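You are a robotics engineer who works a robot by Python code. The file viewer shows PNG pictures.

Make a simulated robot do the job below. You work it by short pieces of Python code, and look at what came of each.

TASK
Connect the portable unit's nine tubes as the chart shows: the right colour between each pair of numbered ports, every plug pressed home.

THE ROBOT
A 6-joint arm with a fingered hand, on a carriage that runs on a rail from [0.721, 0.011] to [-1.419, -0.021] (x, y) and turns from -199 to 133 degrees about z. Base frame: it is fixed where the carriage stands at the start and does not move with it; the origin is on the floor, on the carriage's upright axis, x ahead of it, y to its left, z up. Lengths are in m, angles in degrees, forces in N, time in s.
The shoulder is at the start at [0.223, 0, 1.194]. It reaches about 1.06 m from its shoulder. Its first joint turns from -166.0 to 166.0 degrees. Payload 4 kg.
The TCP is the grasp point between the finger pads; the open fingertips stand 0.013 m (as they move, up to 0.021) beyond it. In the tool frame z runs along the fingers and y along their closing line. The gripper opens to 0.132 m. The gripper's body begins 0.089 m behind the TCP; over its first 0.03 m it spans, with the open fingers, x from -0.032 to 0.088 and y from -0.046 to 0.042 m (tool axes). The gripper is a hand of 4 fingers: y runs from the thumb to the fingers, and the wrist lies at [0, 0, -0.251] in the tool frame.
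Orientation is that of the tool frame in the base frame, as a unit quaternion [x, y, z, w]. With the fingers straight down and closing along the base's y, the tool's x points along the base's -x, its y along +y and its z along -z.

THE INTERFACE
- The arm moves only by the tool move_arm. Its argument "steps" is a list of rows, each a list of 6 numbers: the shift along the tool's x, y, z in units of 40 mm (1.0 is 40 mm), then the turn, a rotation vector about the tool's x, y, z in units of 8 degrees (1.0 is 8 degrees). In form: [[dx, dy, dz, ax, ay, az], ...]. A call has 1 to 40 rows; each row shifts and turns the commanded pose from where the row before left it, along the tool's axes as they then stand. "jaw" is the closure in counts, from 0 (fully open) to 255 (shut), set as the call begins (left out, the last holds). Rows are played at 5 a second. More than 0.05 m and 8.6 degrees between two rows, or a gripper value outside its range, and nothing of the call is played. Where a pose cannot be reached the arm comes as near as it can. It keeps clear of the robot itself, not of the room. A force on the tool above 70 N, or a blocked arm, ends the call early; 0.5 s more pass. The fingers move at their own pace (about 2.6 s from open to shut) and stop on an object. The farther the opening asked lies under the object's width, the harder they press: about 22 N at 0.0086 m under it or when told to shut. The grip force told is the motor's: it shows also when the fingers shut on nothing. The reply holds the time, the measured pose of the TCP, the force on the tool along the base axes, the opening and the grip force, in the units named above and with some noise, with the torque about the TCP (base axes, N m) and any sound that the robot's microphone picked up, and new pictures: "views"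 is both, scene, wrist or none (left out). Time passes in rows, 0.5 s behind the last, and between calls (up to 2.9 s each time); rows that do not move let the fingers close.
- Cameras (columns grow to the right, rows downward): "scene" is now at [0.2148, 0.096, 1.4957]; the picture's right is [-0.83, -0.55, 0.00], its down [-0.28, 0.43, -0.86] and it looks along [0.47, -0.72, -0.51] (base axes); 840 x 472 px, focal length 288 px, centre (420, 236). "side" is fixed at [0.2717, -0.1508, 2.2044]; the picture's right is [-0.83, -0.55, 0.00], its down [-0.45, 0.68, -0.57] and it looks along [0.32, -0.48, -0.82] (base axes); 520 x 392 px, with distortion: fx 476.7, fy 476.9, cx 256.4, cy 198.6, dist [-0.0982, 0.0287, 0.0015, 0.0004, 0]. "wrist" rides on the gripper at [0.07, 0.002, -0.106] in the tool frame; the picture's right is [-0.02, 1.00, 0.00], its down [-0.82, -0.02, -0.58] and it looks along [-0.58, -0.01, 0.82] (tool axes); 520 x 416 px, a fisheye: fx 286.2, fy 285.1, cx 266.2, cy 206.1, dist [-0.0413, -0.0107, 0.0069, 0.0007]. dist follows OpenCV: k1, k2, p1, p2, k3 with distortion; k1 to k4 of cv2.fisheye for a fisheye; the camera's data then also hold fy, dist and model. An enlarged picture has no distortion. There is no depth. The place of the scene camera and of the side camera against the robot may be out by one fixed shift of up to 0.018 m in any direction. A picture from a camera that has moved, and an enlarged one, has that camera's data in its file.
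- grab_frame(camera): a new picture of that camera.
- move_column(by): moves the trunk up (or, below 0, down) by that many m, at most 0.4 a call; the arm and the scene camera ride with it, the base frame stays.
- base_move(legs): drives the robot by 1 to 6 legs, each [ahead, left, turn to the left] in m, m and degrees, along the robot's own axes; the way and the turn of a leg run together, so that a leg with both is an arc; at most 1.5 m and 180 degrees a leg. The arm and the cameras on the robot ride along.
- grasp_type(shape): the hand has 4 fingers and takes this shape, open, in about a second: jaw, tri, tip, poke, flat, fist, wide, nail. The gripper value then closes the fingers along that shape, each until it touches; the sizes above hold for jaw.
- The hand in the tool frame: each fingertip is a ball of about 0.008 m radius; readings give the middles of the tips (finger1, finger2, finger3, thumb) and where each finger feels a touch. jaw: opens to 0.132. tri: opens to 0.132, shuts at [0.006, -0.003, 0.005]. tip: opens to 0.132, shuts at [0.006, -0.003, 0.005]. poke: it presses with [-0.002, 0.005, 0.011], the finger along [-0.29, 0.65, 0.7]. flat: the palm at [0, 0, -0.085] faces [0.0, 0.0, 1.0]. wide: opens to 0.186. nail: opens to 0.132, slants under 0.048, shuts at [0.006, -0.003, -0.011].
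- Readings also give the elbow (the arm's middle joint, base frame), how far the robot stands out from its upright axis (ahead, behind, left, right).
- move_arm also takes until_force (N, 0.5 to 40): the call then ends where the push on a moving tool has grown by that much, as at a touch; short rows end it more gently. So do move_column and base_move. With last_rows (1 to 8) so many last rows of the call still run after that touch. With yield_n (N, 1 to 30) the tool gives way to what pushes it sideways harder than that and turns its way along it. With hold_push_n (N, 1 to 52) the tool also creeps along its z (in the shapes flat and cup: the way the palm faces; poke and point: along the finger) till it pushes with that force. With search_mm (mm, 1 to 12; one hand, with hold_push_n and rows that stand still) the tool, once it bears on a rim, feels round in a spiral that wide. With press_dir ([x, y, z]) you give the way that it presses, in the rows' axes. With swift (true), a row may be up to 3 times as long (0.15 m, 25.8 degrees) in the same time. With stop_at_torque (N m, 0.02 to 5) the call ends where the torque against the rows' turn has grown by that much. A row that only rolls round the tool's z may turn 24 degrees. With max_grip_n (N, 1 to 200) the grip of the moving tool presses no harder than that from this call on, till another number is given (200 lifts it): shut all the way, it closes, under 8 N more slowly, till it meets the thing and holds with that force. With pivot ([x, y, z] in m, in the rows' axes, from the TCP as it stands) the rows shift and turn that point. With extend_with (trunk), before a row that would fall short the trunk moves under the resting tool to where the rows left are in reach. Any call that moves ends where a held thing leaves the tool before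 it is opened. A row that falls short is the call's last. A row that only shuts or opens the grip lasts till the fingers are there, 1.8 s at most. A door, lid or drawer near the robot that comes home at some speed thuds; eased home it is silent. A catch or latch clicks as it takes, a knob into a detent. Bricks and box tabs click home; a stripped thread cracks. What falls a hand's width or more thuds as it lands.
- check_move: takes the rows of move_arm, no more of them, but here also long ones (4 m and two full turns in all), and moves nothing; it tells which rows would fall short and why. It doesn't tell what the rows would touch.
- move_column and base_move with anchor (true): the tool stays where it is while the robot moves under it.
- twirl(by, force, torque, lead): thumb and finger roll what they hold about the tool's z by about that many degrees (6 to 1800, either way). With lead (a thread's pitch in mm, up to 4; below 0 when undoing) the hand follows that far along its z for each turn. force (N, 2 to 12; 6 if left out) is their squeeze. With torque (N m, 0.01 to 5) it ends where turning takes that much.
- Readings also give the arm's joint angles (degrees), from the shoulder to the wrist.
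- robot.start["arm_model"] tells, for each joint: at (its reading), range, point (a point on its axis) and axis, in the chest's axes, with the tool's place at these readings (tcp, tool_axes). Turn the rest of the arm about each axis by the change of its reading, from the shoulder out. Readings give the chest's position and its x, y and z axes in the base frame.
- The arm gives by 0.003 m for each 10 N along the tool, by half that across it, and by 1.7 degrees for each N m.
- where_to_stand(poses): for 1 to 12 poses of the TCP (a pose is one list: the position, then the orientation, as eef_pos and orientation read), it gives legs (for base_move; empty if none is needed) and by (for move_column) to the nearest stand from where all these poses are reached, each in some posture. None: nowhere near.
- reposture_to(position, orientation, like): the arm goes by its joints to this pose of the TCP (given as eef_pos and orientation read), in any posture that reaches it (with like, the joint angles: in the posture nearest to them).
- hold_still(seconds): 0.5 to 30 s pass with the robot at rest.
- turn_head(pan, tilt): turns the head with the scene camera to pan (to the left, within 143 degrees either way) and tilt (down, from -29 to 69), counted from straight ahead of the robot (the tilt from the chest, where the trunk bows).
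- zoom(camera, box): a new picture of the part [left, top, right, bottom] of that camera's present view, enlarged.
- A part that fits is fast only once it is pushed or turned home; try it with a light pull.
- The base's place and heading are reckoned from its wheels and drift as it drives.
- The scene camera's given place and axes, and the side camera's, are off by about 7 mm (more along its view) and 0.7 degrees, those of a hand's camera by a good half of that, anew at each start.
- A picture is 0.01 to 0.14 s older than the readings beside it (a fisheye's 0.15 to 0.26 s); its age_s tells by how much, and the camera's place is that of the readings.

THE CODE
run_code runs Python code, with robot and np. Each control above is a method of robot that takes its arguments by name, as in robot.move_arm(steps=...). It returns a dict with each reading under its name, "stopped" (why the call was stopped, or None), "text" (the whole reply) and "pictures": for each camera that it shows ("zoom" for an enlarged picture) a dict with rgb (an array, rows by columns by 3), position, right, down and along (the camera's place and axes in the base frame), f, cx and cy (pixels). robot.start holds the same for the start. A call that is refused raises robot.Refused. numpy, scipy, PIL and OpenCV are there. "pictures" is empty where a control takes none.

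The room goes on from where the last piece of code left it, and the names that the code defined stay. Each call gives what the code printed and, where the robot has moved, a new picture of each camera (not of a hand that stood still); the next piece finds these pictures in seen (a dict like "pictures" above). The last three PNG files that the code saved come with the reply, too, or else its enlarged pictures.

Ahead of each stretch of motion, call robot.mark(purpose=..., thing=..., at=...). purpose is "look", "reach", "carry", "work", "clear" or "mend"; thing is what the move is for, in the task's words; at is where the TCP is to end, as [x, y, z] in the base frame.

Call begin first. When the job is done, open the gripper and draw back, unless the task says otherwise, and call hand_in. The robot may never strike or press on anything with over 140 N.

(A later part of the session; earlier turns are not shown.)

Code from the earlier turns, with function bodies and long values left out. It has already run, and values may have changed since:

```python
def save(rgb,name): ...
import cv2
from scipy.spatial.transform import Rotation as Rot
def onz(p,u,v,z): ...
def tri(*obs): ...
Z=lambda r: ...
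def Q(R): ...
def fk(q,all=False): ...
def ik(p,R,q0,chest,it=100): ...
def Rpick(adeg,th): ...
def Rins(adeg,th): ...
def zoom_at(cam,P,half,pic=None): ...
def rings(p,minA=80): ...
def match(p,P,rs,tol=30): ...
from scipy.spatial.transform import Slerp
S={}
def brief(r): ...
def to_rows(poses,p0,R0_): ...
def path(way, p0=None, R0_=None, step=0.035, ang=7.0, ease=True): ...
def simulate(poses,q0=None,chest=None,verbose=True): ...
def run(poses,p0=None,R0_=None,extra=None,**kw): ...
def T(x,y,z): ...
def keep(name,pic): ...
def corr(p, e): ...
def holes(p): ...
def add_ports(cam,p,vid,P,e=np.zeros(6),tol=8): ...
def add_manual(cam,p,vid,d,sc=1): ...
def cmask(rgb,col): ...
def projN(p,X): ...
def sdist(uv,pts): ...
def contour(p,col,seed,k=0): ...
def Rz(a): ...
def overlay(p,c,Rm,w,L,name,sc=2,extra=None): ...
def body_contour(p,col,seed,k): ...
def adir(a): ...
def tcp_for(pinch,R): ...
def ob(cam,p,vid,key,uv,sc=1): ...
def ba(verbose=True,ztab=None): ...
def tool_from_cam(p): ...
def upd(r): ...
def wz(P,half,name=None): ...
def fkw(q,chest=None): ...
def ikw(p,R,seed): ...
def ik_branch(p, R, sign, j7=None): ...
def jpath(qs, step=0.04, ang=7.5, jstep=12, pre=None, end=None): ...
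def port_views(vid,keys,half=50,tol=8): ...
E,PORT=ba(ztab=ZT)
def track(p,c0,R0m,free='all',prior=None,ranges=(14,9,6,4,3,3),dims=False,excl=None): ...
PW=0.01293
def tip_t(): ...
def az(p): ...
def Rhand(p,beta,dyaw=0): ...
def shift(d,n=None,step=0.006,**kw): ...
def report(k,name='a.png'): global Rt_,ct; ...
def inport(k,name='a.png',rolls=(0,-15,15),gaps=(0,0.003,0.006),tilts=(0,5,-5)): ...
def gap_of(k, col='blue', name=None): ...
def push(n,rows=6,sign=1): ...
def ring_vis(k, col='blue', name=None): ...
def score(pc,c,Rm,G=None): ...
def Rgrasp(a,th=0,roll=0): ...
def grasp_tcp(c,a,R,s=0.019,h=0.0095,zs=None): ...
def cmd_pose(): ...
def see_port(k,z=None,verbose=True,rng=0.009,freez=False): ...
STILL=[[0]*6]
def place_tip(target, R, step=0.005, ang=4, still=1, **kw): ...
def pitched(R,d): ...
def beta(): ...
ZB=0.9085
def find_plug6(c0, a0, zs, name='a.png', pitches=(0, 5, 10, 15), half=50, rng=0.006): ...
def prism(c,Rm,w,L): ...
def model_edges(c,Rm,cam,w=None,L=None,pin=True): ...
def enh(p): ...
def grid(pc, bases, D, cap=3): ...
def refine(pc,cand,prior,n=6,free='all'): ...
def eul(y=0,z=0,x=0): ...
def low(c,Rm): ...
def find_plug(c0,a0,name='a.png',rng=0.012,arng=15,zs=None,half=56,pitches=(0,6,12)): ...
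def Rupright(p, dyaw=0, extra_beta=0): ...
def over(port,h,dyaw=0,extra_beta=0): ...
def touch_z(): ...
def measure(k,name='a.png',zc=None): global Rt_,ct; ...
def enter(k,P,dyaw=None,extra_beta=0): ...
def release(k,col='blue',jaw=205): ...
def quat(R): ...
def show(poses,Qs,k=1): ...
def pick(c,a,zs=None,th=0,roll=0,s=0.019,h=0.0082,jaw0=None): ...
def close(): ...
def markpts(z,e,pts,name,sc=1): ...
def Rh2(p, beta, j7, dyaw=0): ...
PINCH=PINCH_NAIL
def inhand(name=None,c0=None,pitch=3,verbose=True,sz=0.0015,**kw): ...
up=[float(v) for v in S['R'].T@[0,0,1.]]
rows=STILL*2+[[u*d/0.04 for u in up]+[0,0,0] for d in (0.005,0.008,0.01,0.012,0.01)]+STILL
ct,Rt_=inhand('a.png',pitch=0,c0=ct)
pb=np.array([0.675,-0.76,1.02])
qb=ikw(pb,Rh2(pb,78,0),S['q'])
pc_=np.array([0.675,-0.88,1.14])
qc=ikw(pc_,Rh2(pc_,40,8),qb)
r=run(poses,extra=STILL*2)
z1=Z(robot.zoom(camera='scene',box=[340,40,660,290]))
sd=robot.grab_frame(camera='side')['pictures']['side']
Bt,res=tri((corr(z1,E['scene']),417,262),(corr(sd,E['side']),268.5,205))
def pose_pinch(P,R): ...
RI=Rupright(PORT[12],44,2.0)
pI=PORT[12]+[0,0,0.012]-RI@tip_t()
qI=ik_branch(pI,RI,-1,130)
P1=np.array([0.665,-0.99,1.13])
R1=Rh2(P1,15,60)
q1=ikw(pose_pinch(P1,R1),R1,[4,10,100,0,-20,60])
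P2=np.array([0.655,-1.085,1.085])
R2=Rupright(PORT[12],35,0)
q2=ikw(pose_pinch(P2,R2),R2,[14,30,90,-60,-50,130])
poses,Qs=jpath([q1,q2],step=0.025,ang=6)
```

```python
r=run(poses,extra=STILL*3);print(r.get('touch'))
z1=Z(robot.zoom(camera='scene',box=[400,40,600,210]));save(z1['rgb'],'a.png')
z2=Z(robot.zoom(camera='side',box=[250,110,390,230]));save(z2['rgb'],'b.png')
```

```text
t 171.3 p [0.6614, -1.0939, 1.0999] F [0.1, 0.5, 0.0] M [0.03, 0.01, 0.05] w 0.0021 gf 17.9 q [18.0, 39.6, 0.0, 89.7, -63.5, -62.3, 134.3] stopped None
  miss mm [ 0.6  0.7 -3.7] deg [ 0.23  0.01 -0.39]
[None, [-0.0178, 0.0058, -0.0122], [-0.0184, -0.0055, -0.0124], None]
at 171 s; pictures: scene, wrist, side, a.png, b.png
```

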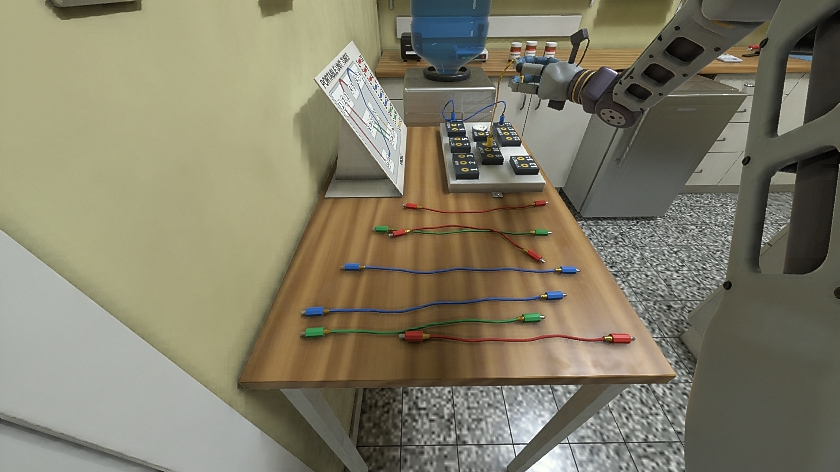

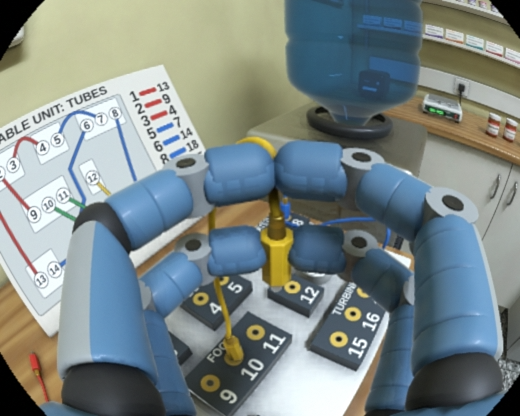

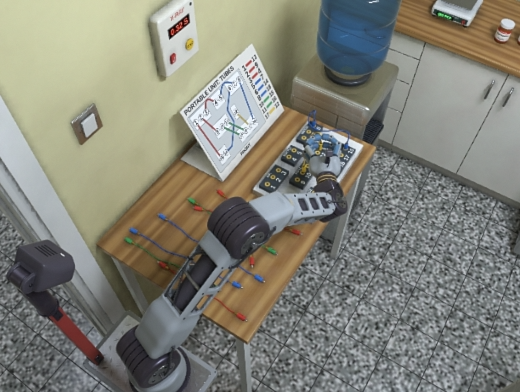

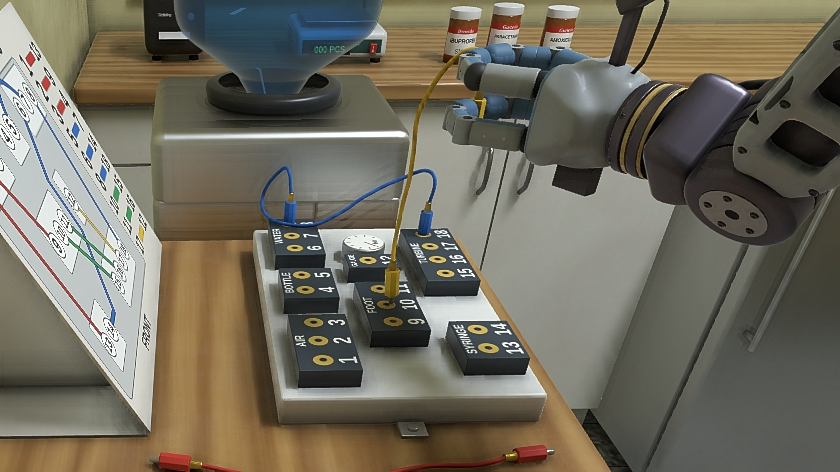

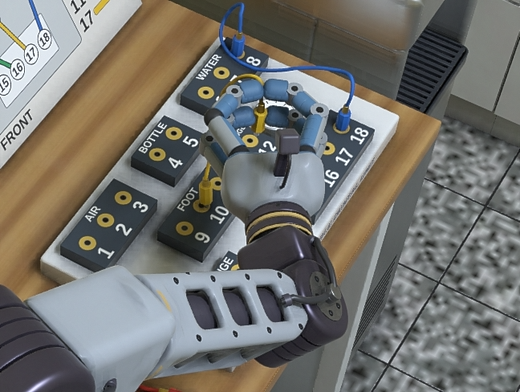

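```python
z3=wz([0.70,-1.085,0.93],50);save(z3['rgb'],'a.png')
Bc,res=tri((corr(z1,E['scene']),392.5,283),(corr(z2,E['side']),207,191));print(Bc,res)
z4=zoom_at('scene',Bc,22);save(z4['rgb'],'b.png')
z5=zoom_at('side',Bc,22);save(z5['rgb'],'c.png')
print(T(*PINCH),tri((corr(z1,E['scene']),470,50),(corr(z2,E['side']),250,76)))
```

```text
[ 0.701  -1.0888  0.9307] [0.0007, 0.0007]
[ 0.6557 -1.0841  1.0814] (array([ 0.6704, -1.0863,  1.1288]), [0.0013, 0.0013])
at 171 s; pictures: a.png, b.png, c.png
```

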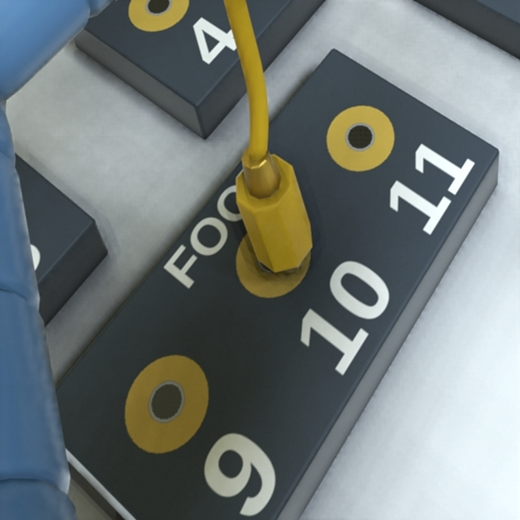

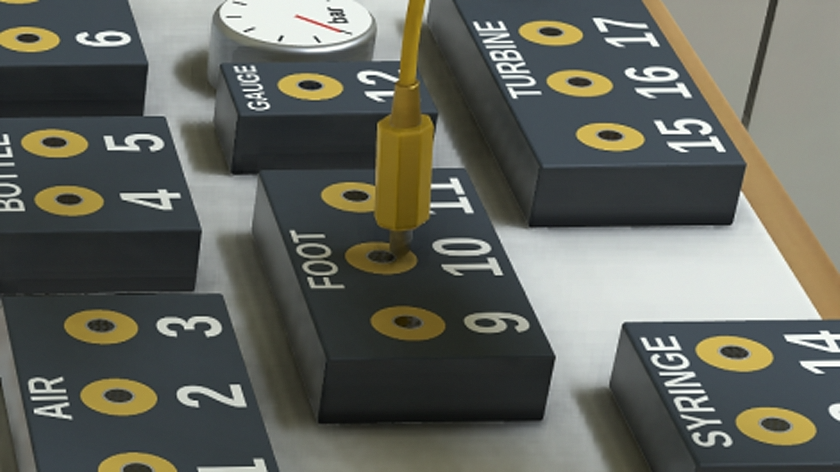

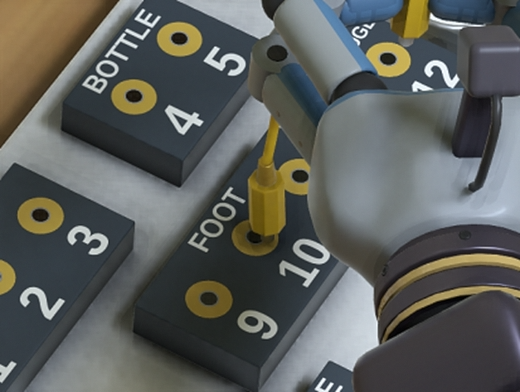

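```python
P0=T(*PINCH);R0h=S['R'].copy()
Ra=Rupright(PORT[12],39,1);Rb=Rupright(PORT[12],44,2)
Pm=np.array([0.651,-1.034,P0[2]])
ps=path([(pose_pinch(P0+[-0.001,0.012,0.010],R0h),R0h),(pose_pinch(Pm+[0,0,0.010],R0h),R0h)],step=0.016)
ps+=[ps[-1]]+[(pose_pinch(Pm+[0,0,0.003],R0h),R0h),(pose_pinch(Pm+[0,-0.002,-0.004],R0h),R0h)]
ps+=path([(pose_pinch([0.662,-1.085,1.058],R0h),R0h),(pose_pinch([0.685,-1.145,1.018],Ra),Ra),(pose_pinch([0.702,-1.184,0.972],Rb),Rb)],p0=ps[-1][0],R0_=R0h,step=0.022)
simulate(ps)
r=run(ps,extra=STILL*2);print(r.get('touch'))
z1=Z(robot.zoom(camera='scene',box=[420,90,580,200]));save(z1['rgb'],'a.png')
z2=Z(robot.zoom(camera='side',box=[260,125,370,215]));save(z2['rgb'],'b.png')
```

```text
n 18 ok True err 0.0 
 min [ 14.  34.  60. -72. -66. 130.] max [ 20.  63.  99. -62. -62. 144.] maxstep [1. 4. 5. 2. 1. 2.] end [ 14.  63.  60. -72. -62. 144.]
t 175.4 p [0.7094, -1.195, 0.9904] F [0.8, -0.7, -0.1] M [-0.01, -0.01, 0.0] w 0.002 gf 18.1 q [13.8, 63.2, 0.0, 58.7, -72.3, -62.3, 144.4] stopped None
  miss mm [-0.3 -2.6  0.4] deg [-0.09 -0.13 -0.05]
[None, [-0.0186, 0.0071, -0.0124], [-0.0178, -0.0059, -0.0126], None]
at 175 s; pictures: scene, wrist, side, a.png, b.png
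```

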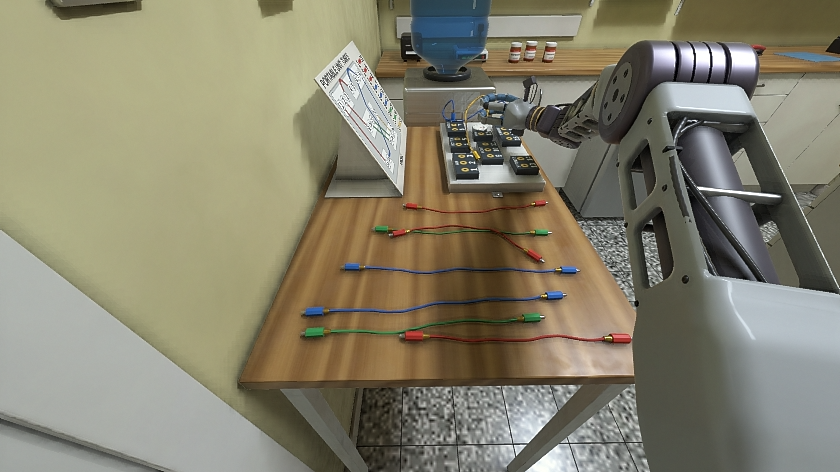

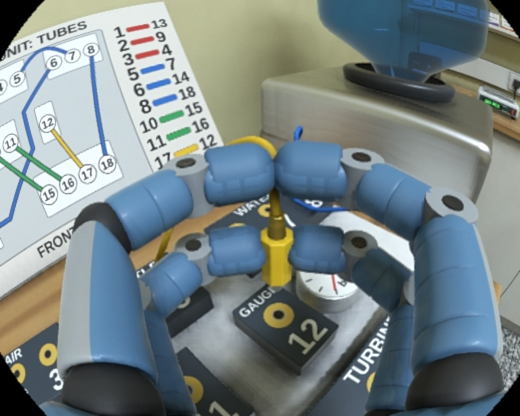

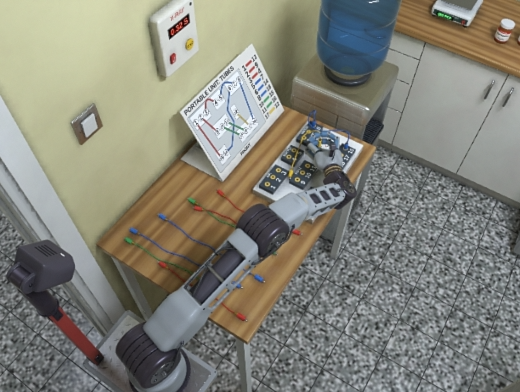

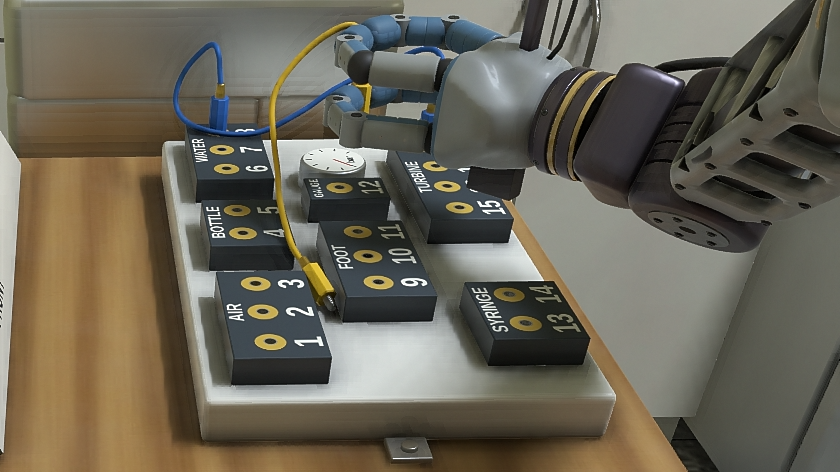

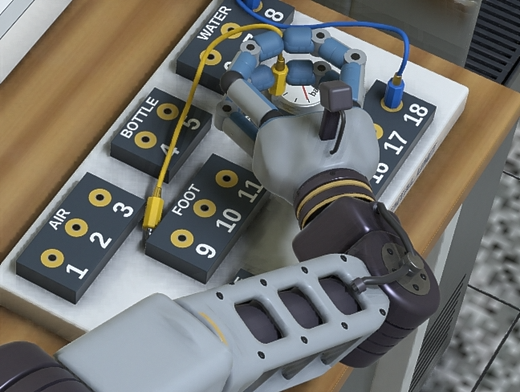

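```python
a=corr(z1,E['scene']);b=corr(z2,E['side'])
for n,(p1,p2) in dict(tip=((333,312),(148,235)),centre=((318,282),(153,212)),sleeve=((300,258),(158,187))).items():
    print(n,tri((a,*p1),(b,*p2)))
def curve3d(a,pa,b,pb):
    # match a polyline in picture a with a polyline in picture b along epipolar lines
    pb=np.array(pb,float);t=np.r_[0,np.cumsum(np.linalg.norm(np.diff(pb,axis=0),axis=1))];s=np.linspace(0,t[-1],200)
    B=np.column_stack([np.interp(s,t,pb[:,0]),np.interp(s,t,pb[:,1])]);out=[]
    for u,v in pa:
        rs=[tri((a,u,v),(b,*q)) for q in B];i=int(np.argmin([r[1][0] for r in rs]));out.append(rs[i][0]);print((u,v),rs[i][0].round(3),rs[i][1][0])
    return np.array(out)
C=curve3d(a,[(355,25),(325,35),(295,62),(277,90),(273,130),(278,180),(283,220),(297,255)],b,[(279,45),(272,30),(255,23),(230,28),(210,45),(200,70),(187,110),(172,145),(158,187)])
print(T(*PINCH))
```

```text
tip (array([ 0.7312, -1.0459,  0.8926]), [0.002, 0.002])
centre (array([ 0.7382, -1.0625,  0.903 ]), [0.0001, 0.0001])
sleeve (array([ 0.7471, -1.0833,  0.9086]), [0.0009, 0.0009])
(355, 25) [ 0.729 -1.101  1.044] 0.0
(325, 35) [ 0.729 -1.194  1.011] 0.0
(295, 62) [ 0.746 -1.203  0.991] 0.0
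(277, 90) [ 0.751 -1.235  0.962] 0.0
(273, 130) [ 0.746 -1.268  0.922] 0.0
(278, 180) [ 0.758 -1.142  0.936] 0.0001
(283, 220) [ 0.756 -1.119  0.919] 0.0001
(297, 255) [ 0.749 -1.09   0.908] 0.0001
[ 0.7018 -1.1867  0.9724]
at 175 s; pictures: none, as the robot has not moved
```

```python
robot.mark(purpose='mend',thing='yellow tube: loose end out of the gap, first plug to port 12',at=[float(v) for v in pI])
Rb=S['R'].copy();PP=lambda P,R=Rb:(pose_pinch(P,R),R)
ps=path([PP([0.70,-1.13,1.045]),PP([0.708,-1.07,1.097]),PP([0.728,-1.028,1.098])],step=0.024)
ps+=[ps[-1],PP([0.728,-1.028,1.088]),PP([0.728,-1.029,1.078])]
ps+=path([PP([0.726,-1.075,1.056]),PP([0.717,-1.135,1.016]),PP([0.704,-1.187,0.968])],p0=ps[-1][0],R0_=Rb,step=0.02)
simulate(ps)
r=run(ps,extra=STILL*2);print(r.get('touch'))
z1=Z(robot.zoom(camera='scene',box=[420,90,580,200]));save(z1['rgb'],'a.png')
z2=Z(robot.zoom(camera='side',box=[260,125,370,215]));save(z2['rgb'],'b.png')
```

```text
n 25 ok True err 0.0 
 min [ 14.  33.  59. -72. -67. 133.] max [ 16.  64.  98. -68. -62. 144.] maxstep [0. 3. 5. 1. 1. 2.] end [ 14.  64.  59. -72. -62. 144.]
t 181.0 p [0.7132, -1.1929, 0.9878] F [0.4, 0.2, 0.7] M [-0.03, 0.02, 0.03] w 0.002 gf 18.0 q [13.5, 62.9, 0.0, 60.0, -71.7, -62.4, 143.3] stopped None
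  miss mm [0.5 4.3 0.1] deg [ 0.09 -0.12  0.06]
[None, [-0.0177, 0.0073, -0.0125], [-0.0172, -0.0058, -0.012], None]
at 181 s; pictures: scene, wrist, side, a.png, b.png
```

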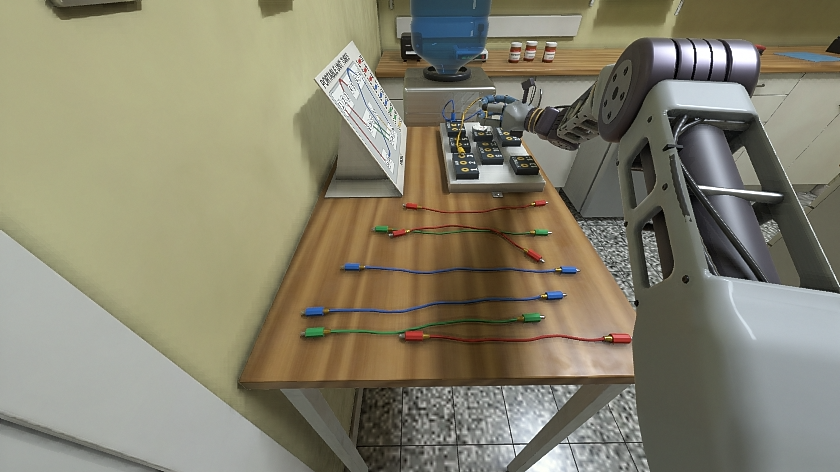

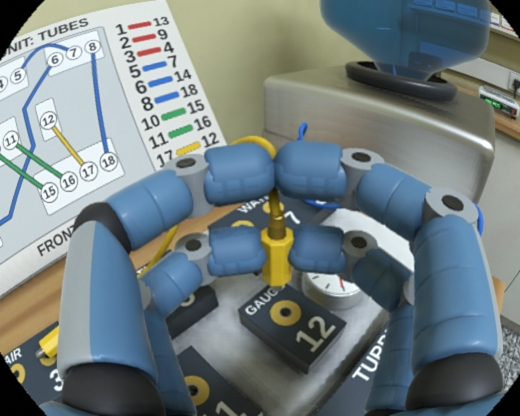

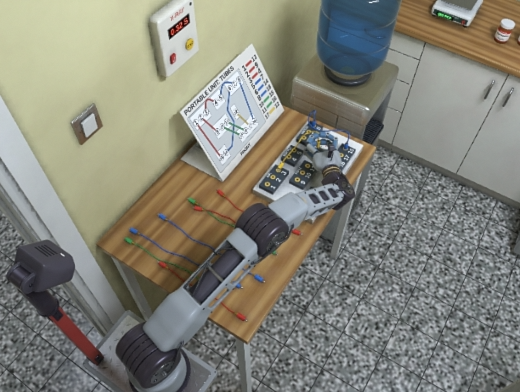

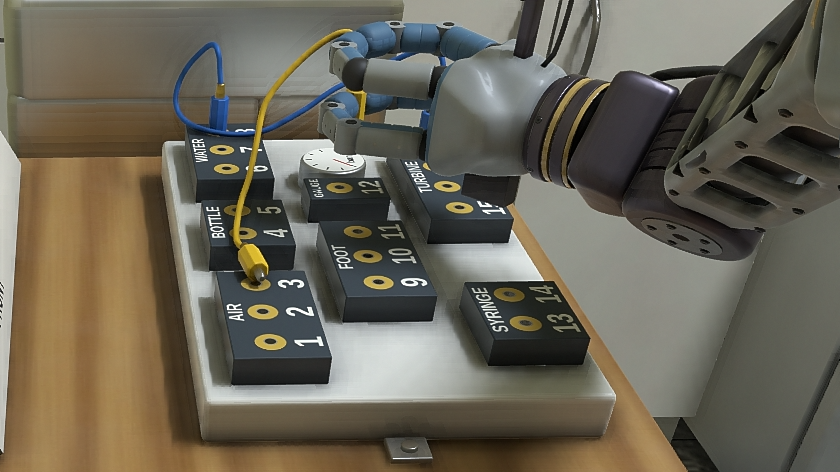

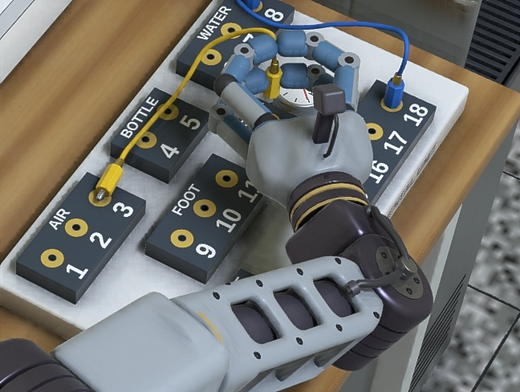

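```python
def measure(k,name='a.png',sz=0.0005):
    global ct,Rt_
    pit=np.degrees(np.arctan2(Rt_[2,0],-Rt_[0,0]))
    ct,Rt_=inhand(name,c0=ct,pitch=pit,sz=sz)
    P=see_port(k);print('tip-port mm',((T(*tip_t())-P)*1000).round(1),'axis',(S['R']@Rt_[:,0]).round(3),'beta',beta().round(1));return P
def boxinfo(p=None,R=None):
    p=S['p'] if p is None else p;R=S['R'] if R is None else R
    C=np.array([p+R@[-0.053,y,z] for y in (-0.007,0.007) for z in (-0.105,-0.136)]);print('box bottom corners',C.round(4).tolist())
robot.mark(purpose='carry',thing='yellow tube, first plug to port 12',at=[float(v) for v in pI])
r=place_tip(PORT[12]+[0,0,0.012],Rupright(PORT[12],44,2),step=0.008,still=2)
P=measure(12);boxinfo()
```

```text
t 182.5 p [0.7136, -1.206, 0.9683] F [0.6, 0.5, 0.0] M [0.01, -0.01, 0.02] w 0.002 gf 18.7 q [13.2, 66.7, 0.0, 55.0, -72.1, -61.8, 144.5] stopped None
  miss mm [ 0.5 -4.2  1.4] deg [-0.19 -0.15 -0.02]
in hand: centre [-0.0237 -0.0017 -0.0103] pitch -1.9 side 0.7 roll -0.5 tip [-0.0461 -0.0014 -0.011 ] score 629 med 0.31
port 12 [ 0.7065 -1.1929  0.9085] off mm [0.5 0.3 0. ] ring d 17.99 n 425 by size [ 0.6  0.3 -0.1]
tip-port mm [-0.3 -4.8 13.4] axis [-0.04   0.031 -0.999] beta 1.0
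box bottom corners [[0.6445, -1.1265, 0.9168], [0.6228, -1.1043, 0.9173], [0.6345, -1.1363, 0.9167], [0.6128, -1.1141, 0.9172]]
at 183 s; pictures: scene, wrist, side, a.png
```

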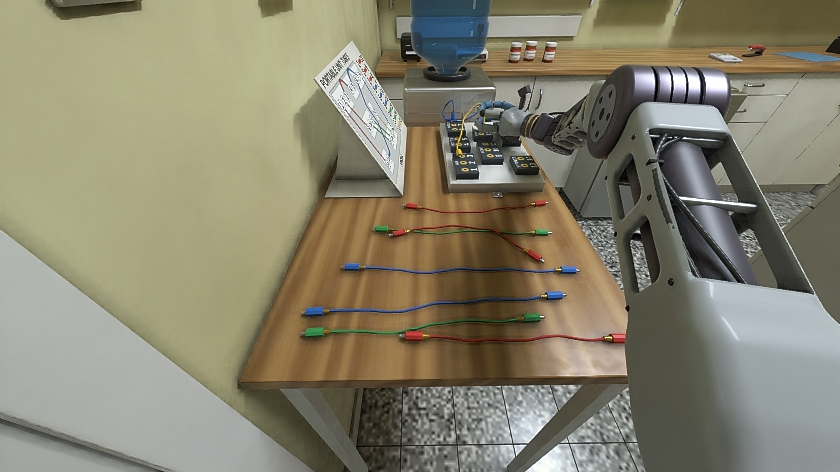

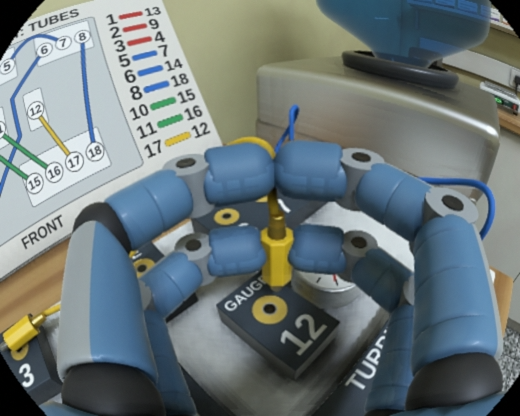

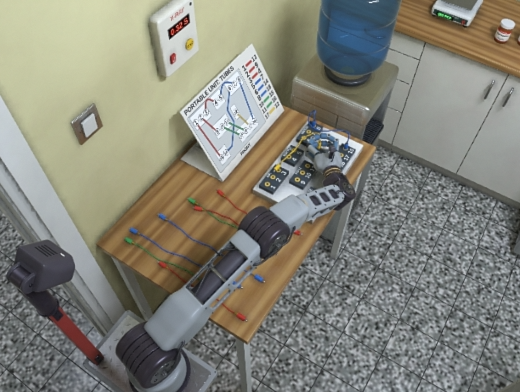

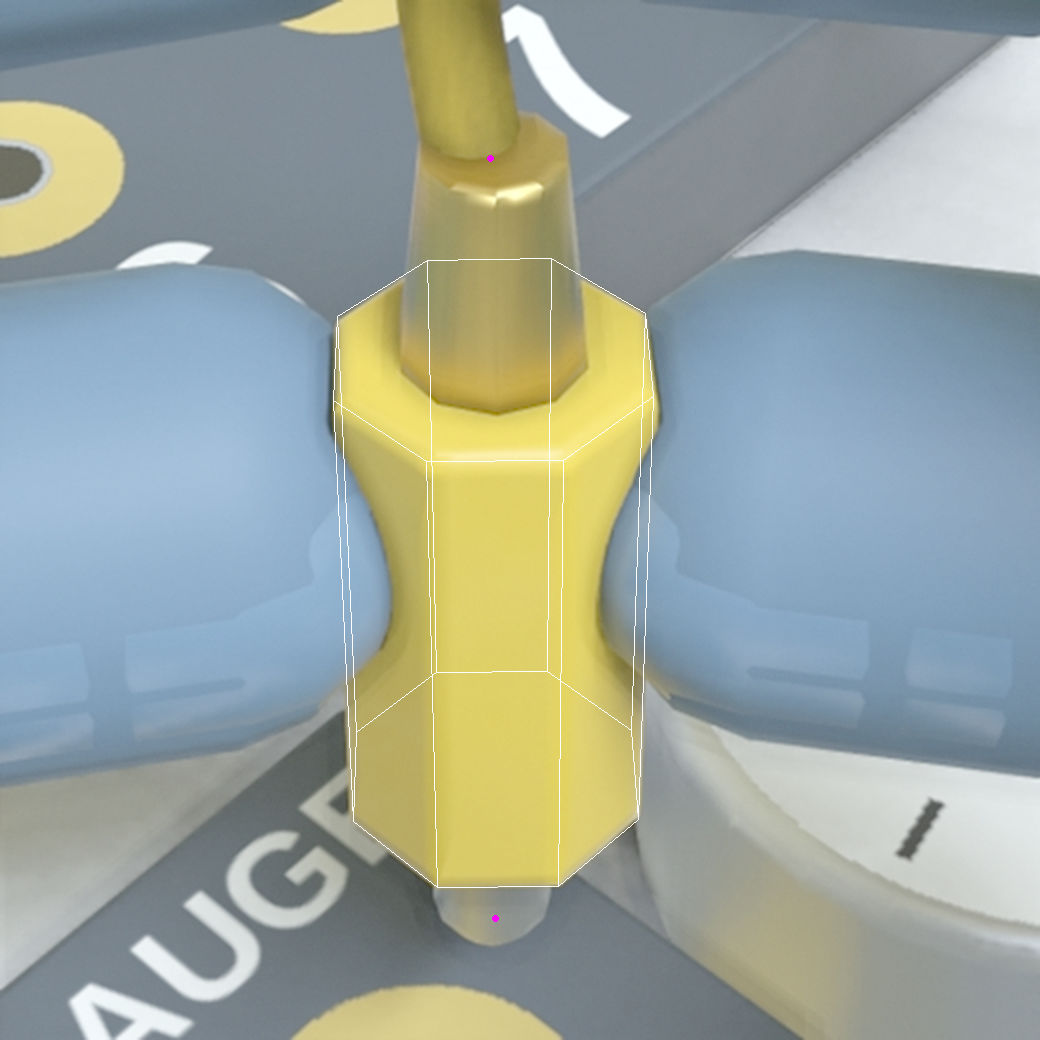

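```python
print('cmd - meas mm',((cmd_pose()-S['p'])*1000).round(1), S['chest'][0])
zd=wz([0.702,-1.235,0.912],45);save(zd['rgb'],'c.png')
a=corr(z1,E['scene'])
for h in (0.9085,0.912,0.916,0.92):
    X=onz(a,333,163,h);print(h,X.round(4),projN(corr(zd,E['wrist']),[X]).round(0))
PORT[12]=P.copy()
def place_tip(target,R,step=0.005,ang=4,still=1,usecmd=True,**kw):
    # move so that the pin's tip goes straight to target while the hand turns to R
    t=tip_t();t0=T(*t);sl=Slerp([0,1],Rot.from_matrix([S['R'],R]))
    n=max(1,int(np.ceil(max(np.linalg.norm(target-t0)/step,np.degrees(Rot.from_matrix(S['R'].T@R).magnitude())/ang))))
    ps=[(t0+(target-t0)*u-sl(u).as_matrix()@t,sl(u).as_matrix()) for u in np.arange(1,n+1)/n]
    d=cmd_pose()-S['p'];p0=S['p']+d if usecmd and np.linalg.norm(d)>0.002 else None
    if p0 is not None:print('from commanded pose',(d*1000).round(1))
    return run(ps,p0=p0,extra=STILL*still,**kw)
r=place_tip(P+[0,0,0.0015],S['R'],step=0.005,still=2)
P=see_port(12);print('tip-port mm',((T(*tip_t())-P)*1000).round(1),'axis',(S['R']@Rt_[:,0]).round(3));boxinfo()
save(wz(P+[0,0,0.01],48)['rgb'],'b.png')
```

```text
cmd - meas mm [-0.3  1.   0. ] [ 0.6999 -0.2985  1.004 ]
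0.9085 [ 0.7039 -1.2397  0.9085] [[246. 228.]]
0.912 [ 0.7056 -1.2309  0.912 ] [[190. 243.]]
0.916 [ 0.7076 -1.2209  0.916 ] [[121. 260.]]
0.92 [ 0.7096 -1.2108  0.92  ] [[ 45. 280.]]
t 183.6 p [0.7138, -1.2014, 0.9545] F [0.1, 0.0, -0.8] M [0.02, 0.02, 0.0] w 0.002 gf 17.8 q [13.3, 66.8, 0.0, 56.6, -71.2, -62.4, 142.6] stopped None
  miss mm [-1.   0.8 -0.9] deg [ 0.09  0.04 -0.05]
port 12 [ 0.7054 -1.1915  0.9085] off mm [-1.1  1.4  0. ] ring d 17.96 n 338 by size [-1.   1.3 -0.3]
tip-port mm [ 0.1 -0.5  0.6] axis [-0.041  0.033 -0.999]
box bottom corners [[0.6438, -1.1207, 0.9042], [0.6221, -1.0985, 0.9048], [0.6338, -1.1305, 0.9041], [0.6121, -1.1083, 0.9047]]
at 184 s; pictures: scene, wrist, side, c.png, b.png
```

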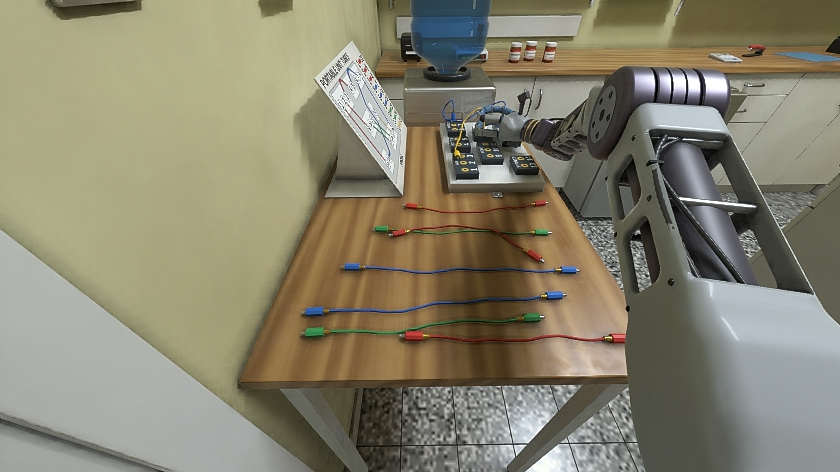

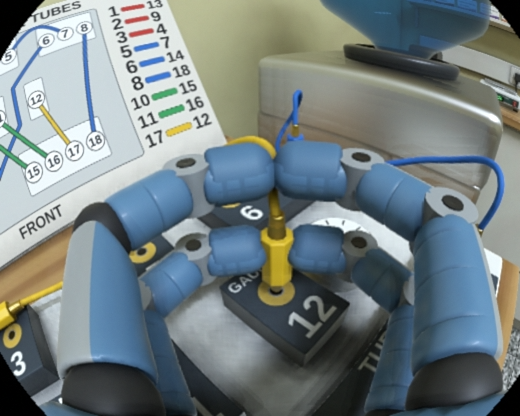

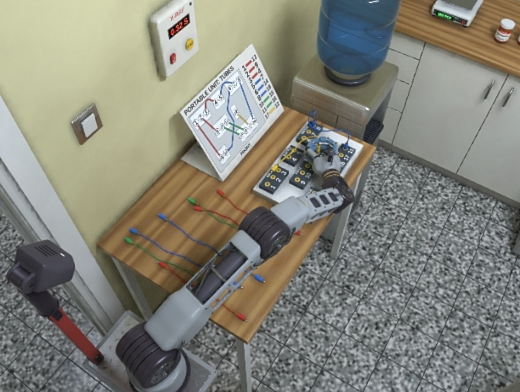

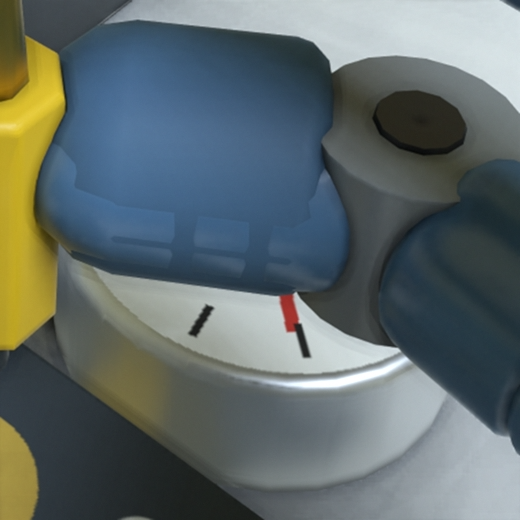

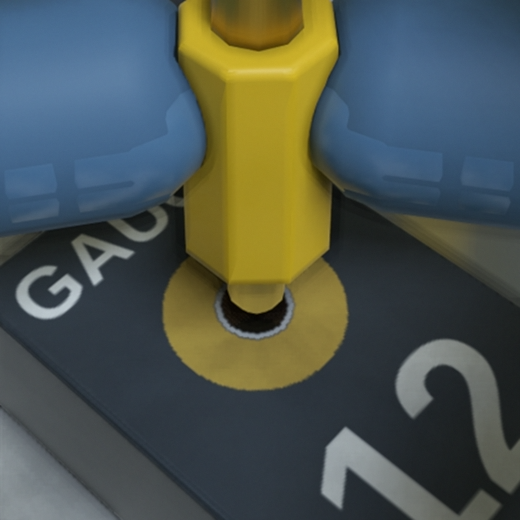

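```python
robot.mark(purpose='work',thing='press the yellow plug home in port 12',at=[float(v) for v in S['p']-[0,0,0.011]])
r=push(16,9);print('tip-port mm',((T(*tip_t())-P)*1000).round(1),r.get('touch'));boxinfo()
save(wz(P+[0,0,0.01],48)['rgb'],'b.png')
z1=zoom_at('scene',T(-0.04,0,-0.08),30);save(z1['rgb'],'a.png')
```

```text
t 185.7 p [0.7137, -1.2013, 0.942] F [0.8, -1.8, 15.6] M [0.1, 0.09, 0.02] w 0.002 gf 18.4 q [13.3, 68.2, 0.0, 56.1, -70.9, -62.7, 141.5] stopped None
  mean [0.17, -0.16, 9.12] heard snap
tip-port mm [ -0.7  -1.8 -12.4] [None, [-0.0179, 0.0072, -0.0119], [-0.0183, -0.0056, -0.012], None]
box bottom corners [[0.6429, -1.1221, 0.8907], [0.6213, -1.0999, 0.8912], [0.6329, -1.1318, 0.8907], [0.6113, -1.1097, 0.8911]]
at 186 s; pictures: scene, wrist, side, b.png, a.png
```

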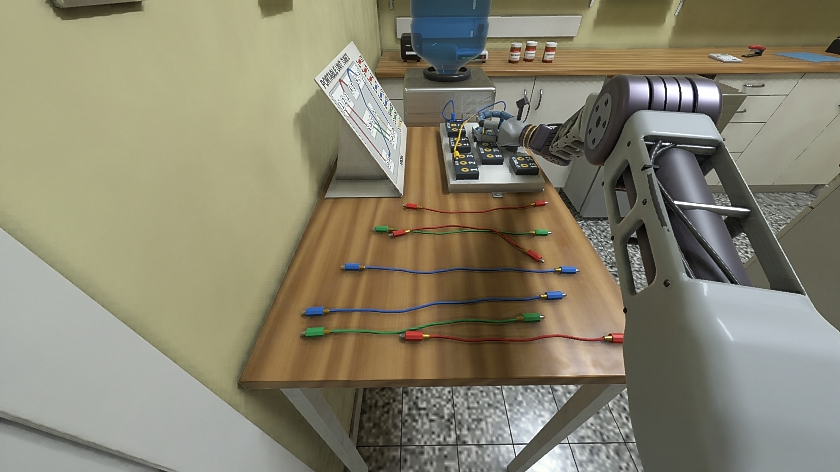

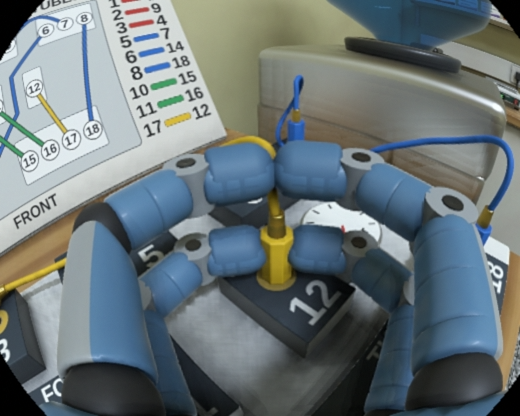

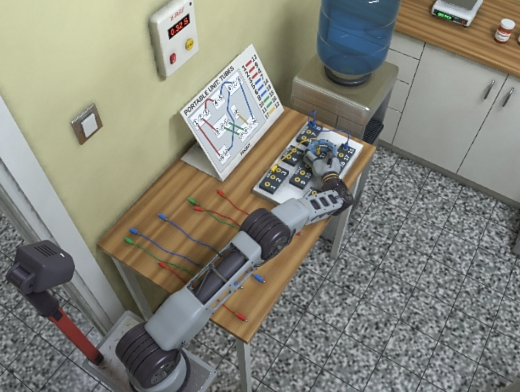

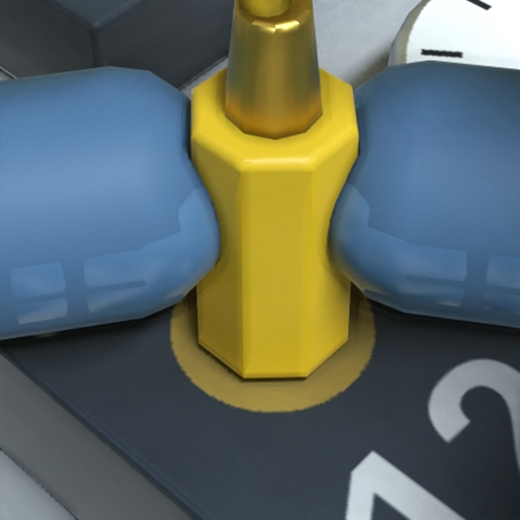

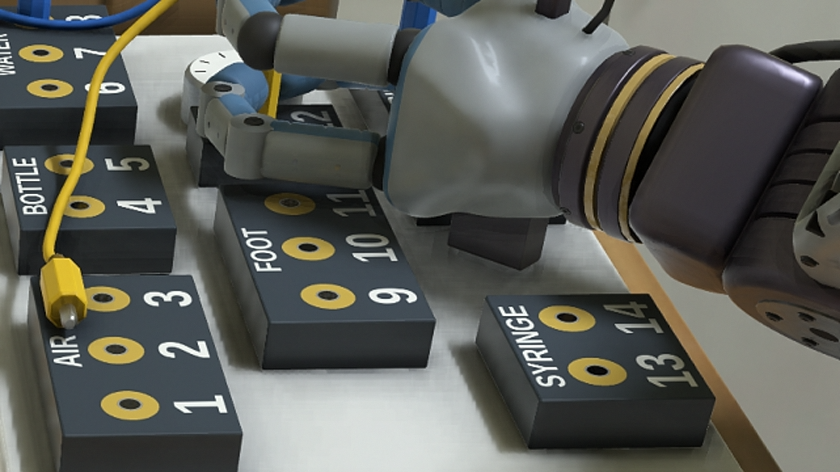

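```python
release(12,'yellow',jaw=212)
```

```text
spring mm [-2.  -1.6  8.2]
t 186.1 p [0.7143, -1.2017, 0.943] F [1.1, 2.1, 4.8] M [0.08, 0.03, -0.01] w 0.002 gf 17.9 q [13.3, 68.1, 0.0, 55.9, -71.2, -62.5, 142.2] stopped None
  moved mm [0.6 0.7 1.1] asked [-1.  -0.8  6.7]
t 187.9 p [0.714, -1.2018, 0.9431] F [-0.5, -0.7, -0.4] M [-0.01, -0.02, -0.02] w 0.021 gf 0.1 q [13.4, 68.0, 0.0, 56.0, -71.2, -62.5, 142.1] stopped None
heard None
at 188 s; pictures: scene, wrist, side, a.png
```

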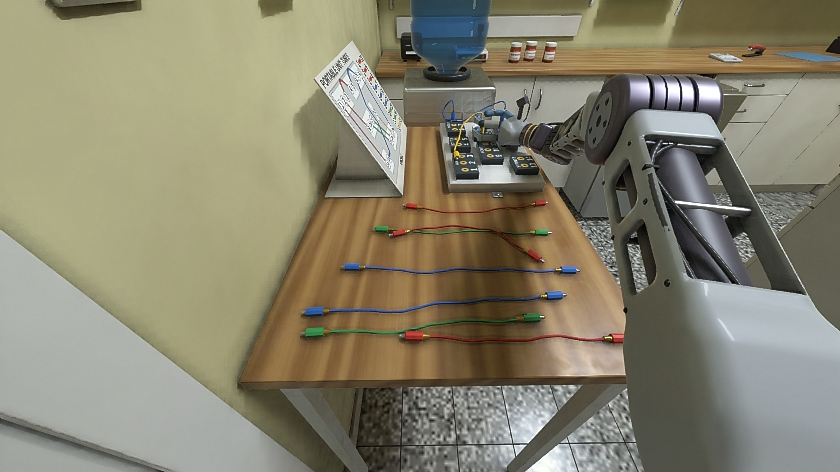

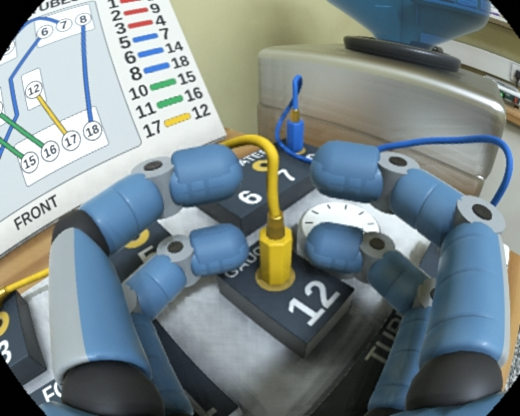

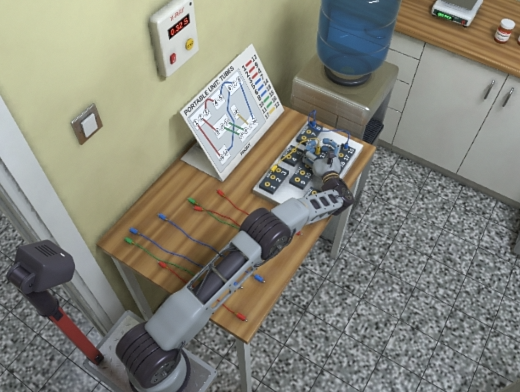

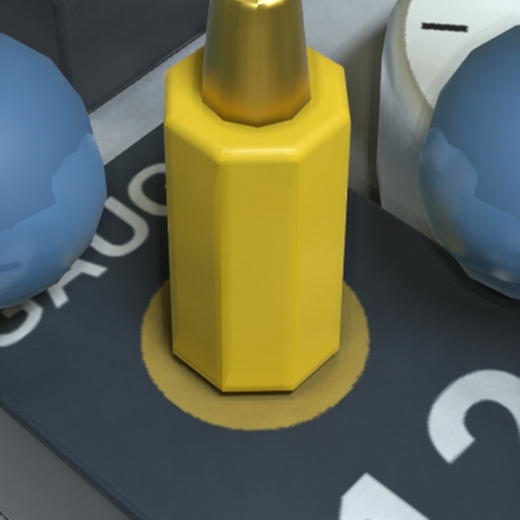

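```python
B0=np.array([0.79,-1.06,0.915])
za=zoom_at('scene',B0,22);zb=zoom_at('side',B0,22);save(za['rgb'],'a.png');save(zb['rgb'],'b.png')
def fit_fixed(c0,a0,zs,pitches=(-6,0,6,12),rng=0.01,arng=21,name='a.png',cam='scene',half=22):
    c0=np.array(c0,float);c0[2]=zs+PW/2
    z=zoom_at(cam,c0,half);pc=enh(corr(z,E[cam]));return pc
import colorsys
def blob(z,col,near=None):
    hsv=cv2.cvtColor(np.asarray(z['rgb']).astype(np.uint8),cv2.COLOR_RGB2HSV)
    h,s,v=hsv[...,0],hsv[...,1],hsv[...,2]
    m={'yellow':(h>=20)&(h<=32)&(s>190),'green':(h>=55)&(h<=90)&(s>120),'blue':(h>=100)&(h<=118)&(s>170),'red':((h<=5)|(h>=170))&(s>150)}[col]&(v>50)
    return m
```

```text
at 188 s; pictures: a.png, b.png
```

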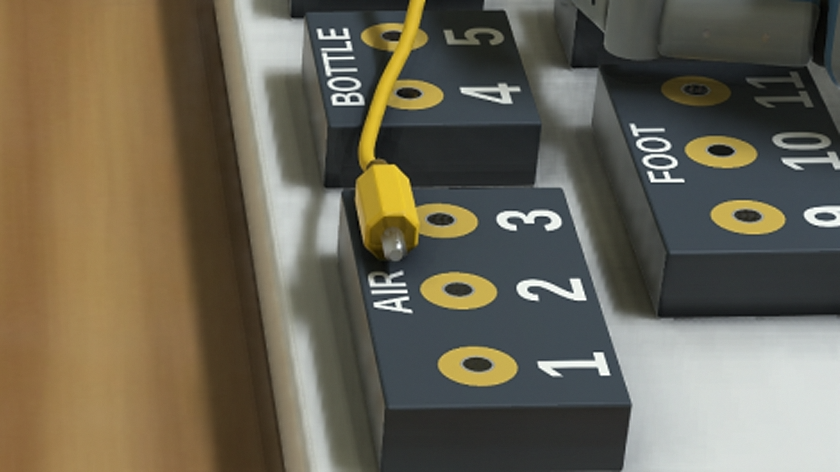

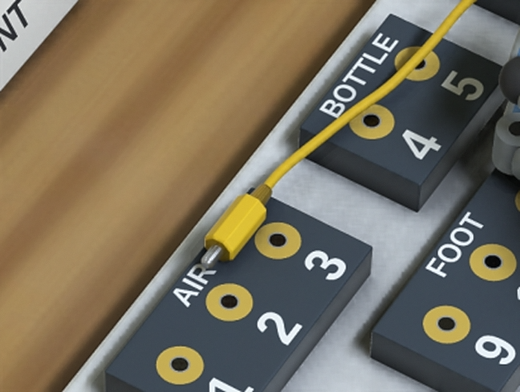

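```python
a=corr(za,E['scene']);b=corr(zb,E['side'])
cB,res=tri((a,387,212),(b,236,227));tB,_=tri((a,394,250),(b,204,266));sB,_=tri((a,372,163),(b,269,185));print(cB,res,tB,sB)
aB=np.degrees(np.arctan2(*(tB-sB)[1::-1]));print(aB)
cB[2]=ZB+0.0065
Rg=Rgrasp(aB,2);pg=grasp_tcp(cB,aB,Rg,zs=ZB,h=0.008)
qh=ik_branch(pg+[0,0,0.04],Rg,1,90);qg=ik_branch(pg,Rg,1,90);print(pg,qh,qg)
p1=T(0.012,0,-0.028);q1=ikw(p1,S['R'],S['q'])
p2=np.array([0.70,-1.135,1.02]);q2=ikw(p2,Rh2(p2,14,90,12),[8,40,90,-30,-35,110])
p3=np.array([0.76,-1.085,1.03]);q3=ikw(p3,Rh2(p3,48,90,0),[-4,30,90,0,10,90])
print(q1,q2,q3)
poses,Qs=jpath([q1,q2,q3,qh]);show(poses,Qs);simulate(poses)
```

```text
[ 0.794  -1.0392  0.9155] [0.0003, 0.0003] [ 0.794  -1.0156  0.917 ] [ 0.7952 -1.0645  0.9157]
91.41504072830581
[ 0.7931 -1.0634  0.9049] [-6.203  67.4873 18.4317  0.2008 96.0678 95.4802] [-6.203  65.0036 29.6844  0.1993 87.2992 95.4501]
[ 15.2733  64.5623  61.412  -71.6937 -64.5776 140.7046] [  5.5263  39.0136  94.0533 -31.5969 -32.4807 113.2341] [-3.6865 32.7056 82.2599  0.013  23.031  89.9885]
[ 0.704 -1.195  0.947] b 1 [ 14.  67.  58. -72. -63. 142.]
[ 0.694 -1.178  0.961] b 2 [ 15.  63.  63. -71. -64. 140.]
[ 0.702 -1.165  0.989] b 2 [ 14.  56.  74. -64. -60. 134.]
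[ 0.705 -1.159  1.006] b 4 [ 12.  50.  82. -56. -54. 129.]
[ 0.705 -1.151  1.014] b 6 [ 10.  46.  87. -48. -47. 124.]
[ 0.702 -1.142  1.018] b 10 [  8.  42.  92. -40. -41. 119.]
[ 0.7   -1.135  1.02 ] b 14 [  6.  39.  94. -32. -33. 114.]
[ 0.699 -1.134  1.024] b 19 [  3.  37.  93. -24. -23. 108.]
[ 0.706 -1.128  1.026] b 25 [  1.  35.  92. -15. -13. 101.]
[ 0.721 -1.118  1.027] b 32 [-1. 34. 89. -8. -1. 96.]
[ 0.741 -1.105  1.028] b 39 [-2. 33. 86. -3. 10. 92.]
[ 0.757 -1.089  1.03 ] b 46 [-3. 33. 83. -0. 20. 90.]
[ 0.766 -1.075  1.03 ] b 53 [-4. 33. 79.  0. 31. 90.]
[ 0.773 -1.069  1.027] b 60 [-5. 36. 72.  0. 42. 90.]
[ 0.781 -1.069  1.02 ] b 68 [-5. 40. 64.  0. 54. 90.]
[ 0.787 -1.072  1.008] b 74 [-6. 46. 53.  0. 65. 91.]
[ 0.791 -1.074  0.99 ] b 81 [-6. 53. 41.  0. 76. 92.]
[ 0.793 -1.072  0.969] b 87 [-6. 60. 30.  0. 86. 94.]
[ 0.793 -1.067  0.952] b 90 [-6. 65. 22.  0. 93. 95.]
[ 0.793 -1.063  0.945] b 88 [-6. 67. 18.  0. 96. 95.]
n 20 ok True err 0.0 
 min [ -6.  33.  19. -72. -64.  90.] max [ 15.  68.  94.   0.  96. 142.] maxstep [ 2.  7. 11.  9. 11.  7.] end [-6. 67. 19.  0. 96. 95.]
at 188 s; pictures: none, as the robot has not moved
```

```python
Rg=Rgrasp(aB,1.5);pg=grasp_tcp(cB,aB,Rg,zs=ZB,h=0.008);qh=ik_branch(pg+[0,0,0.035],Rg,1,90)
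p1=T(0.016,0,-0.042);q1=ikw(p1,S['R'],S['q'])
p2=np.array([0.685,-1.125,1.025]);q2=ikw(p2,Rh2(p2,14,90,14),q2)
p3=np.array([0.755,-1.08,1.03]);q3=ikw(p3,Rh2(p3,48,90,0),q3)
poses,Qs=jpath([q1,q2,q3,qh]);simulate(poses)
robot.mark(purpose='reach',thing='yellow tube, second plug',at=[float(v) for v in pg])
r=run(poses,extra=STILL*2,jaw=214)
cB,aB=find_plug(cB,aB,'a.png',rng=0.012,arng=15,zs=ZB,pitches=(-4,0,6))
```

```text
n 20 ok True err 0.0 
 min [ -6.  32.  24. -72. -65.  90.] max [ 16.  68.  95.   0.  92. 142.] maxstep [ 2.  8. 12.  9. 12.  7.] end [-6. 65. 24.  0. 92. 95.]
t 192.5 p [0.7945, -1.0641, 0.9351] F [0.1, 0.4, 0.8] M [0.01, 0.03, 0.01] w 0.0217 gf 0.1 q [-6.3, 65.1, 0.0, 24.8, 0.0, 91.6, 95.7] stopped None
  miss mm [ 0.4 -1.3 -3.6] deg [ 0.07  0.09 -0.03]
plug at [ 0.7958 -1.0415  0.9161] a 91.5 pin down 2.6 score 594 med 0.26 in tool [-0.0226 -0.0029  0.021 ]
at 192 s; pictures: scene, wrist, side, a.png
```

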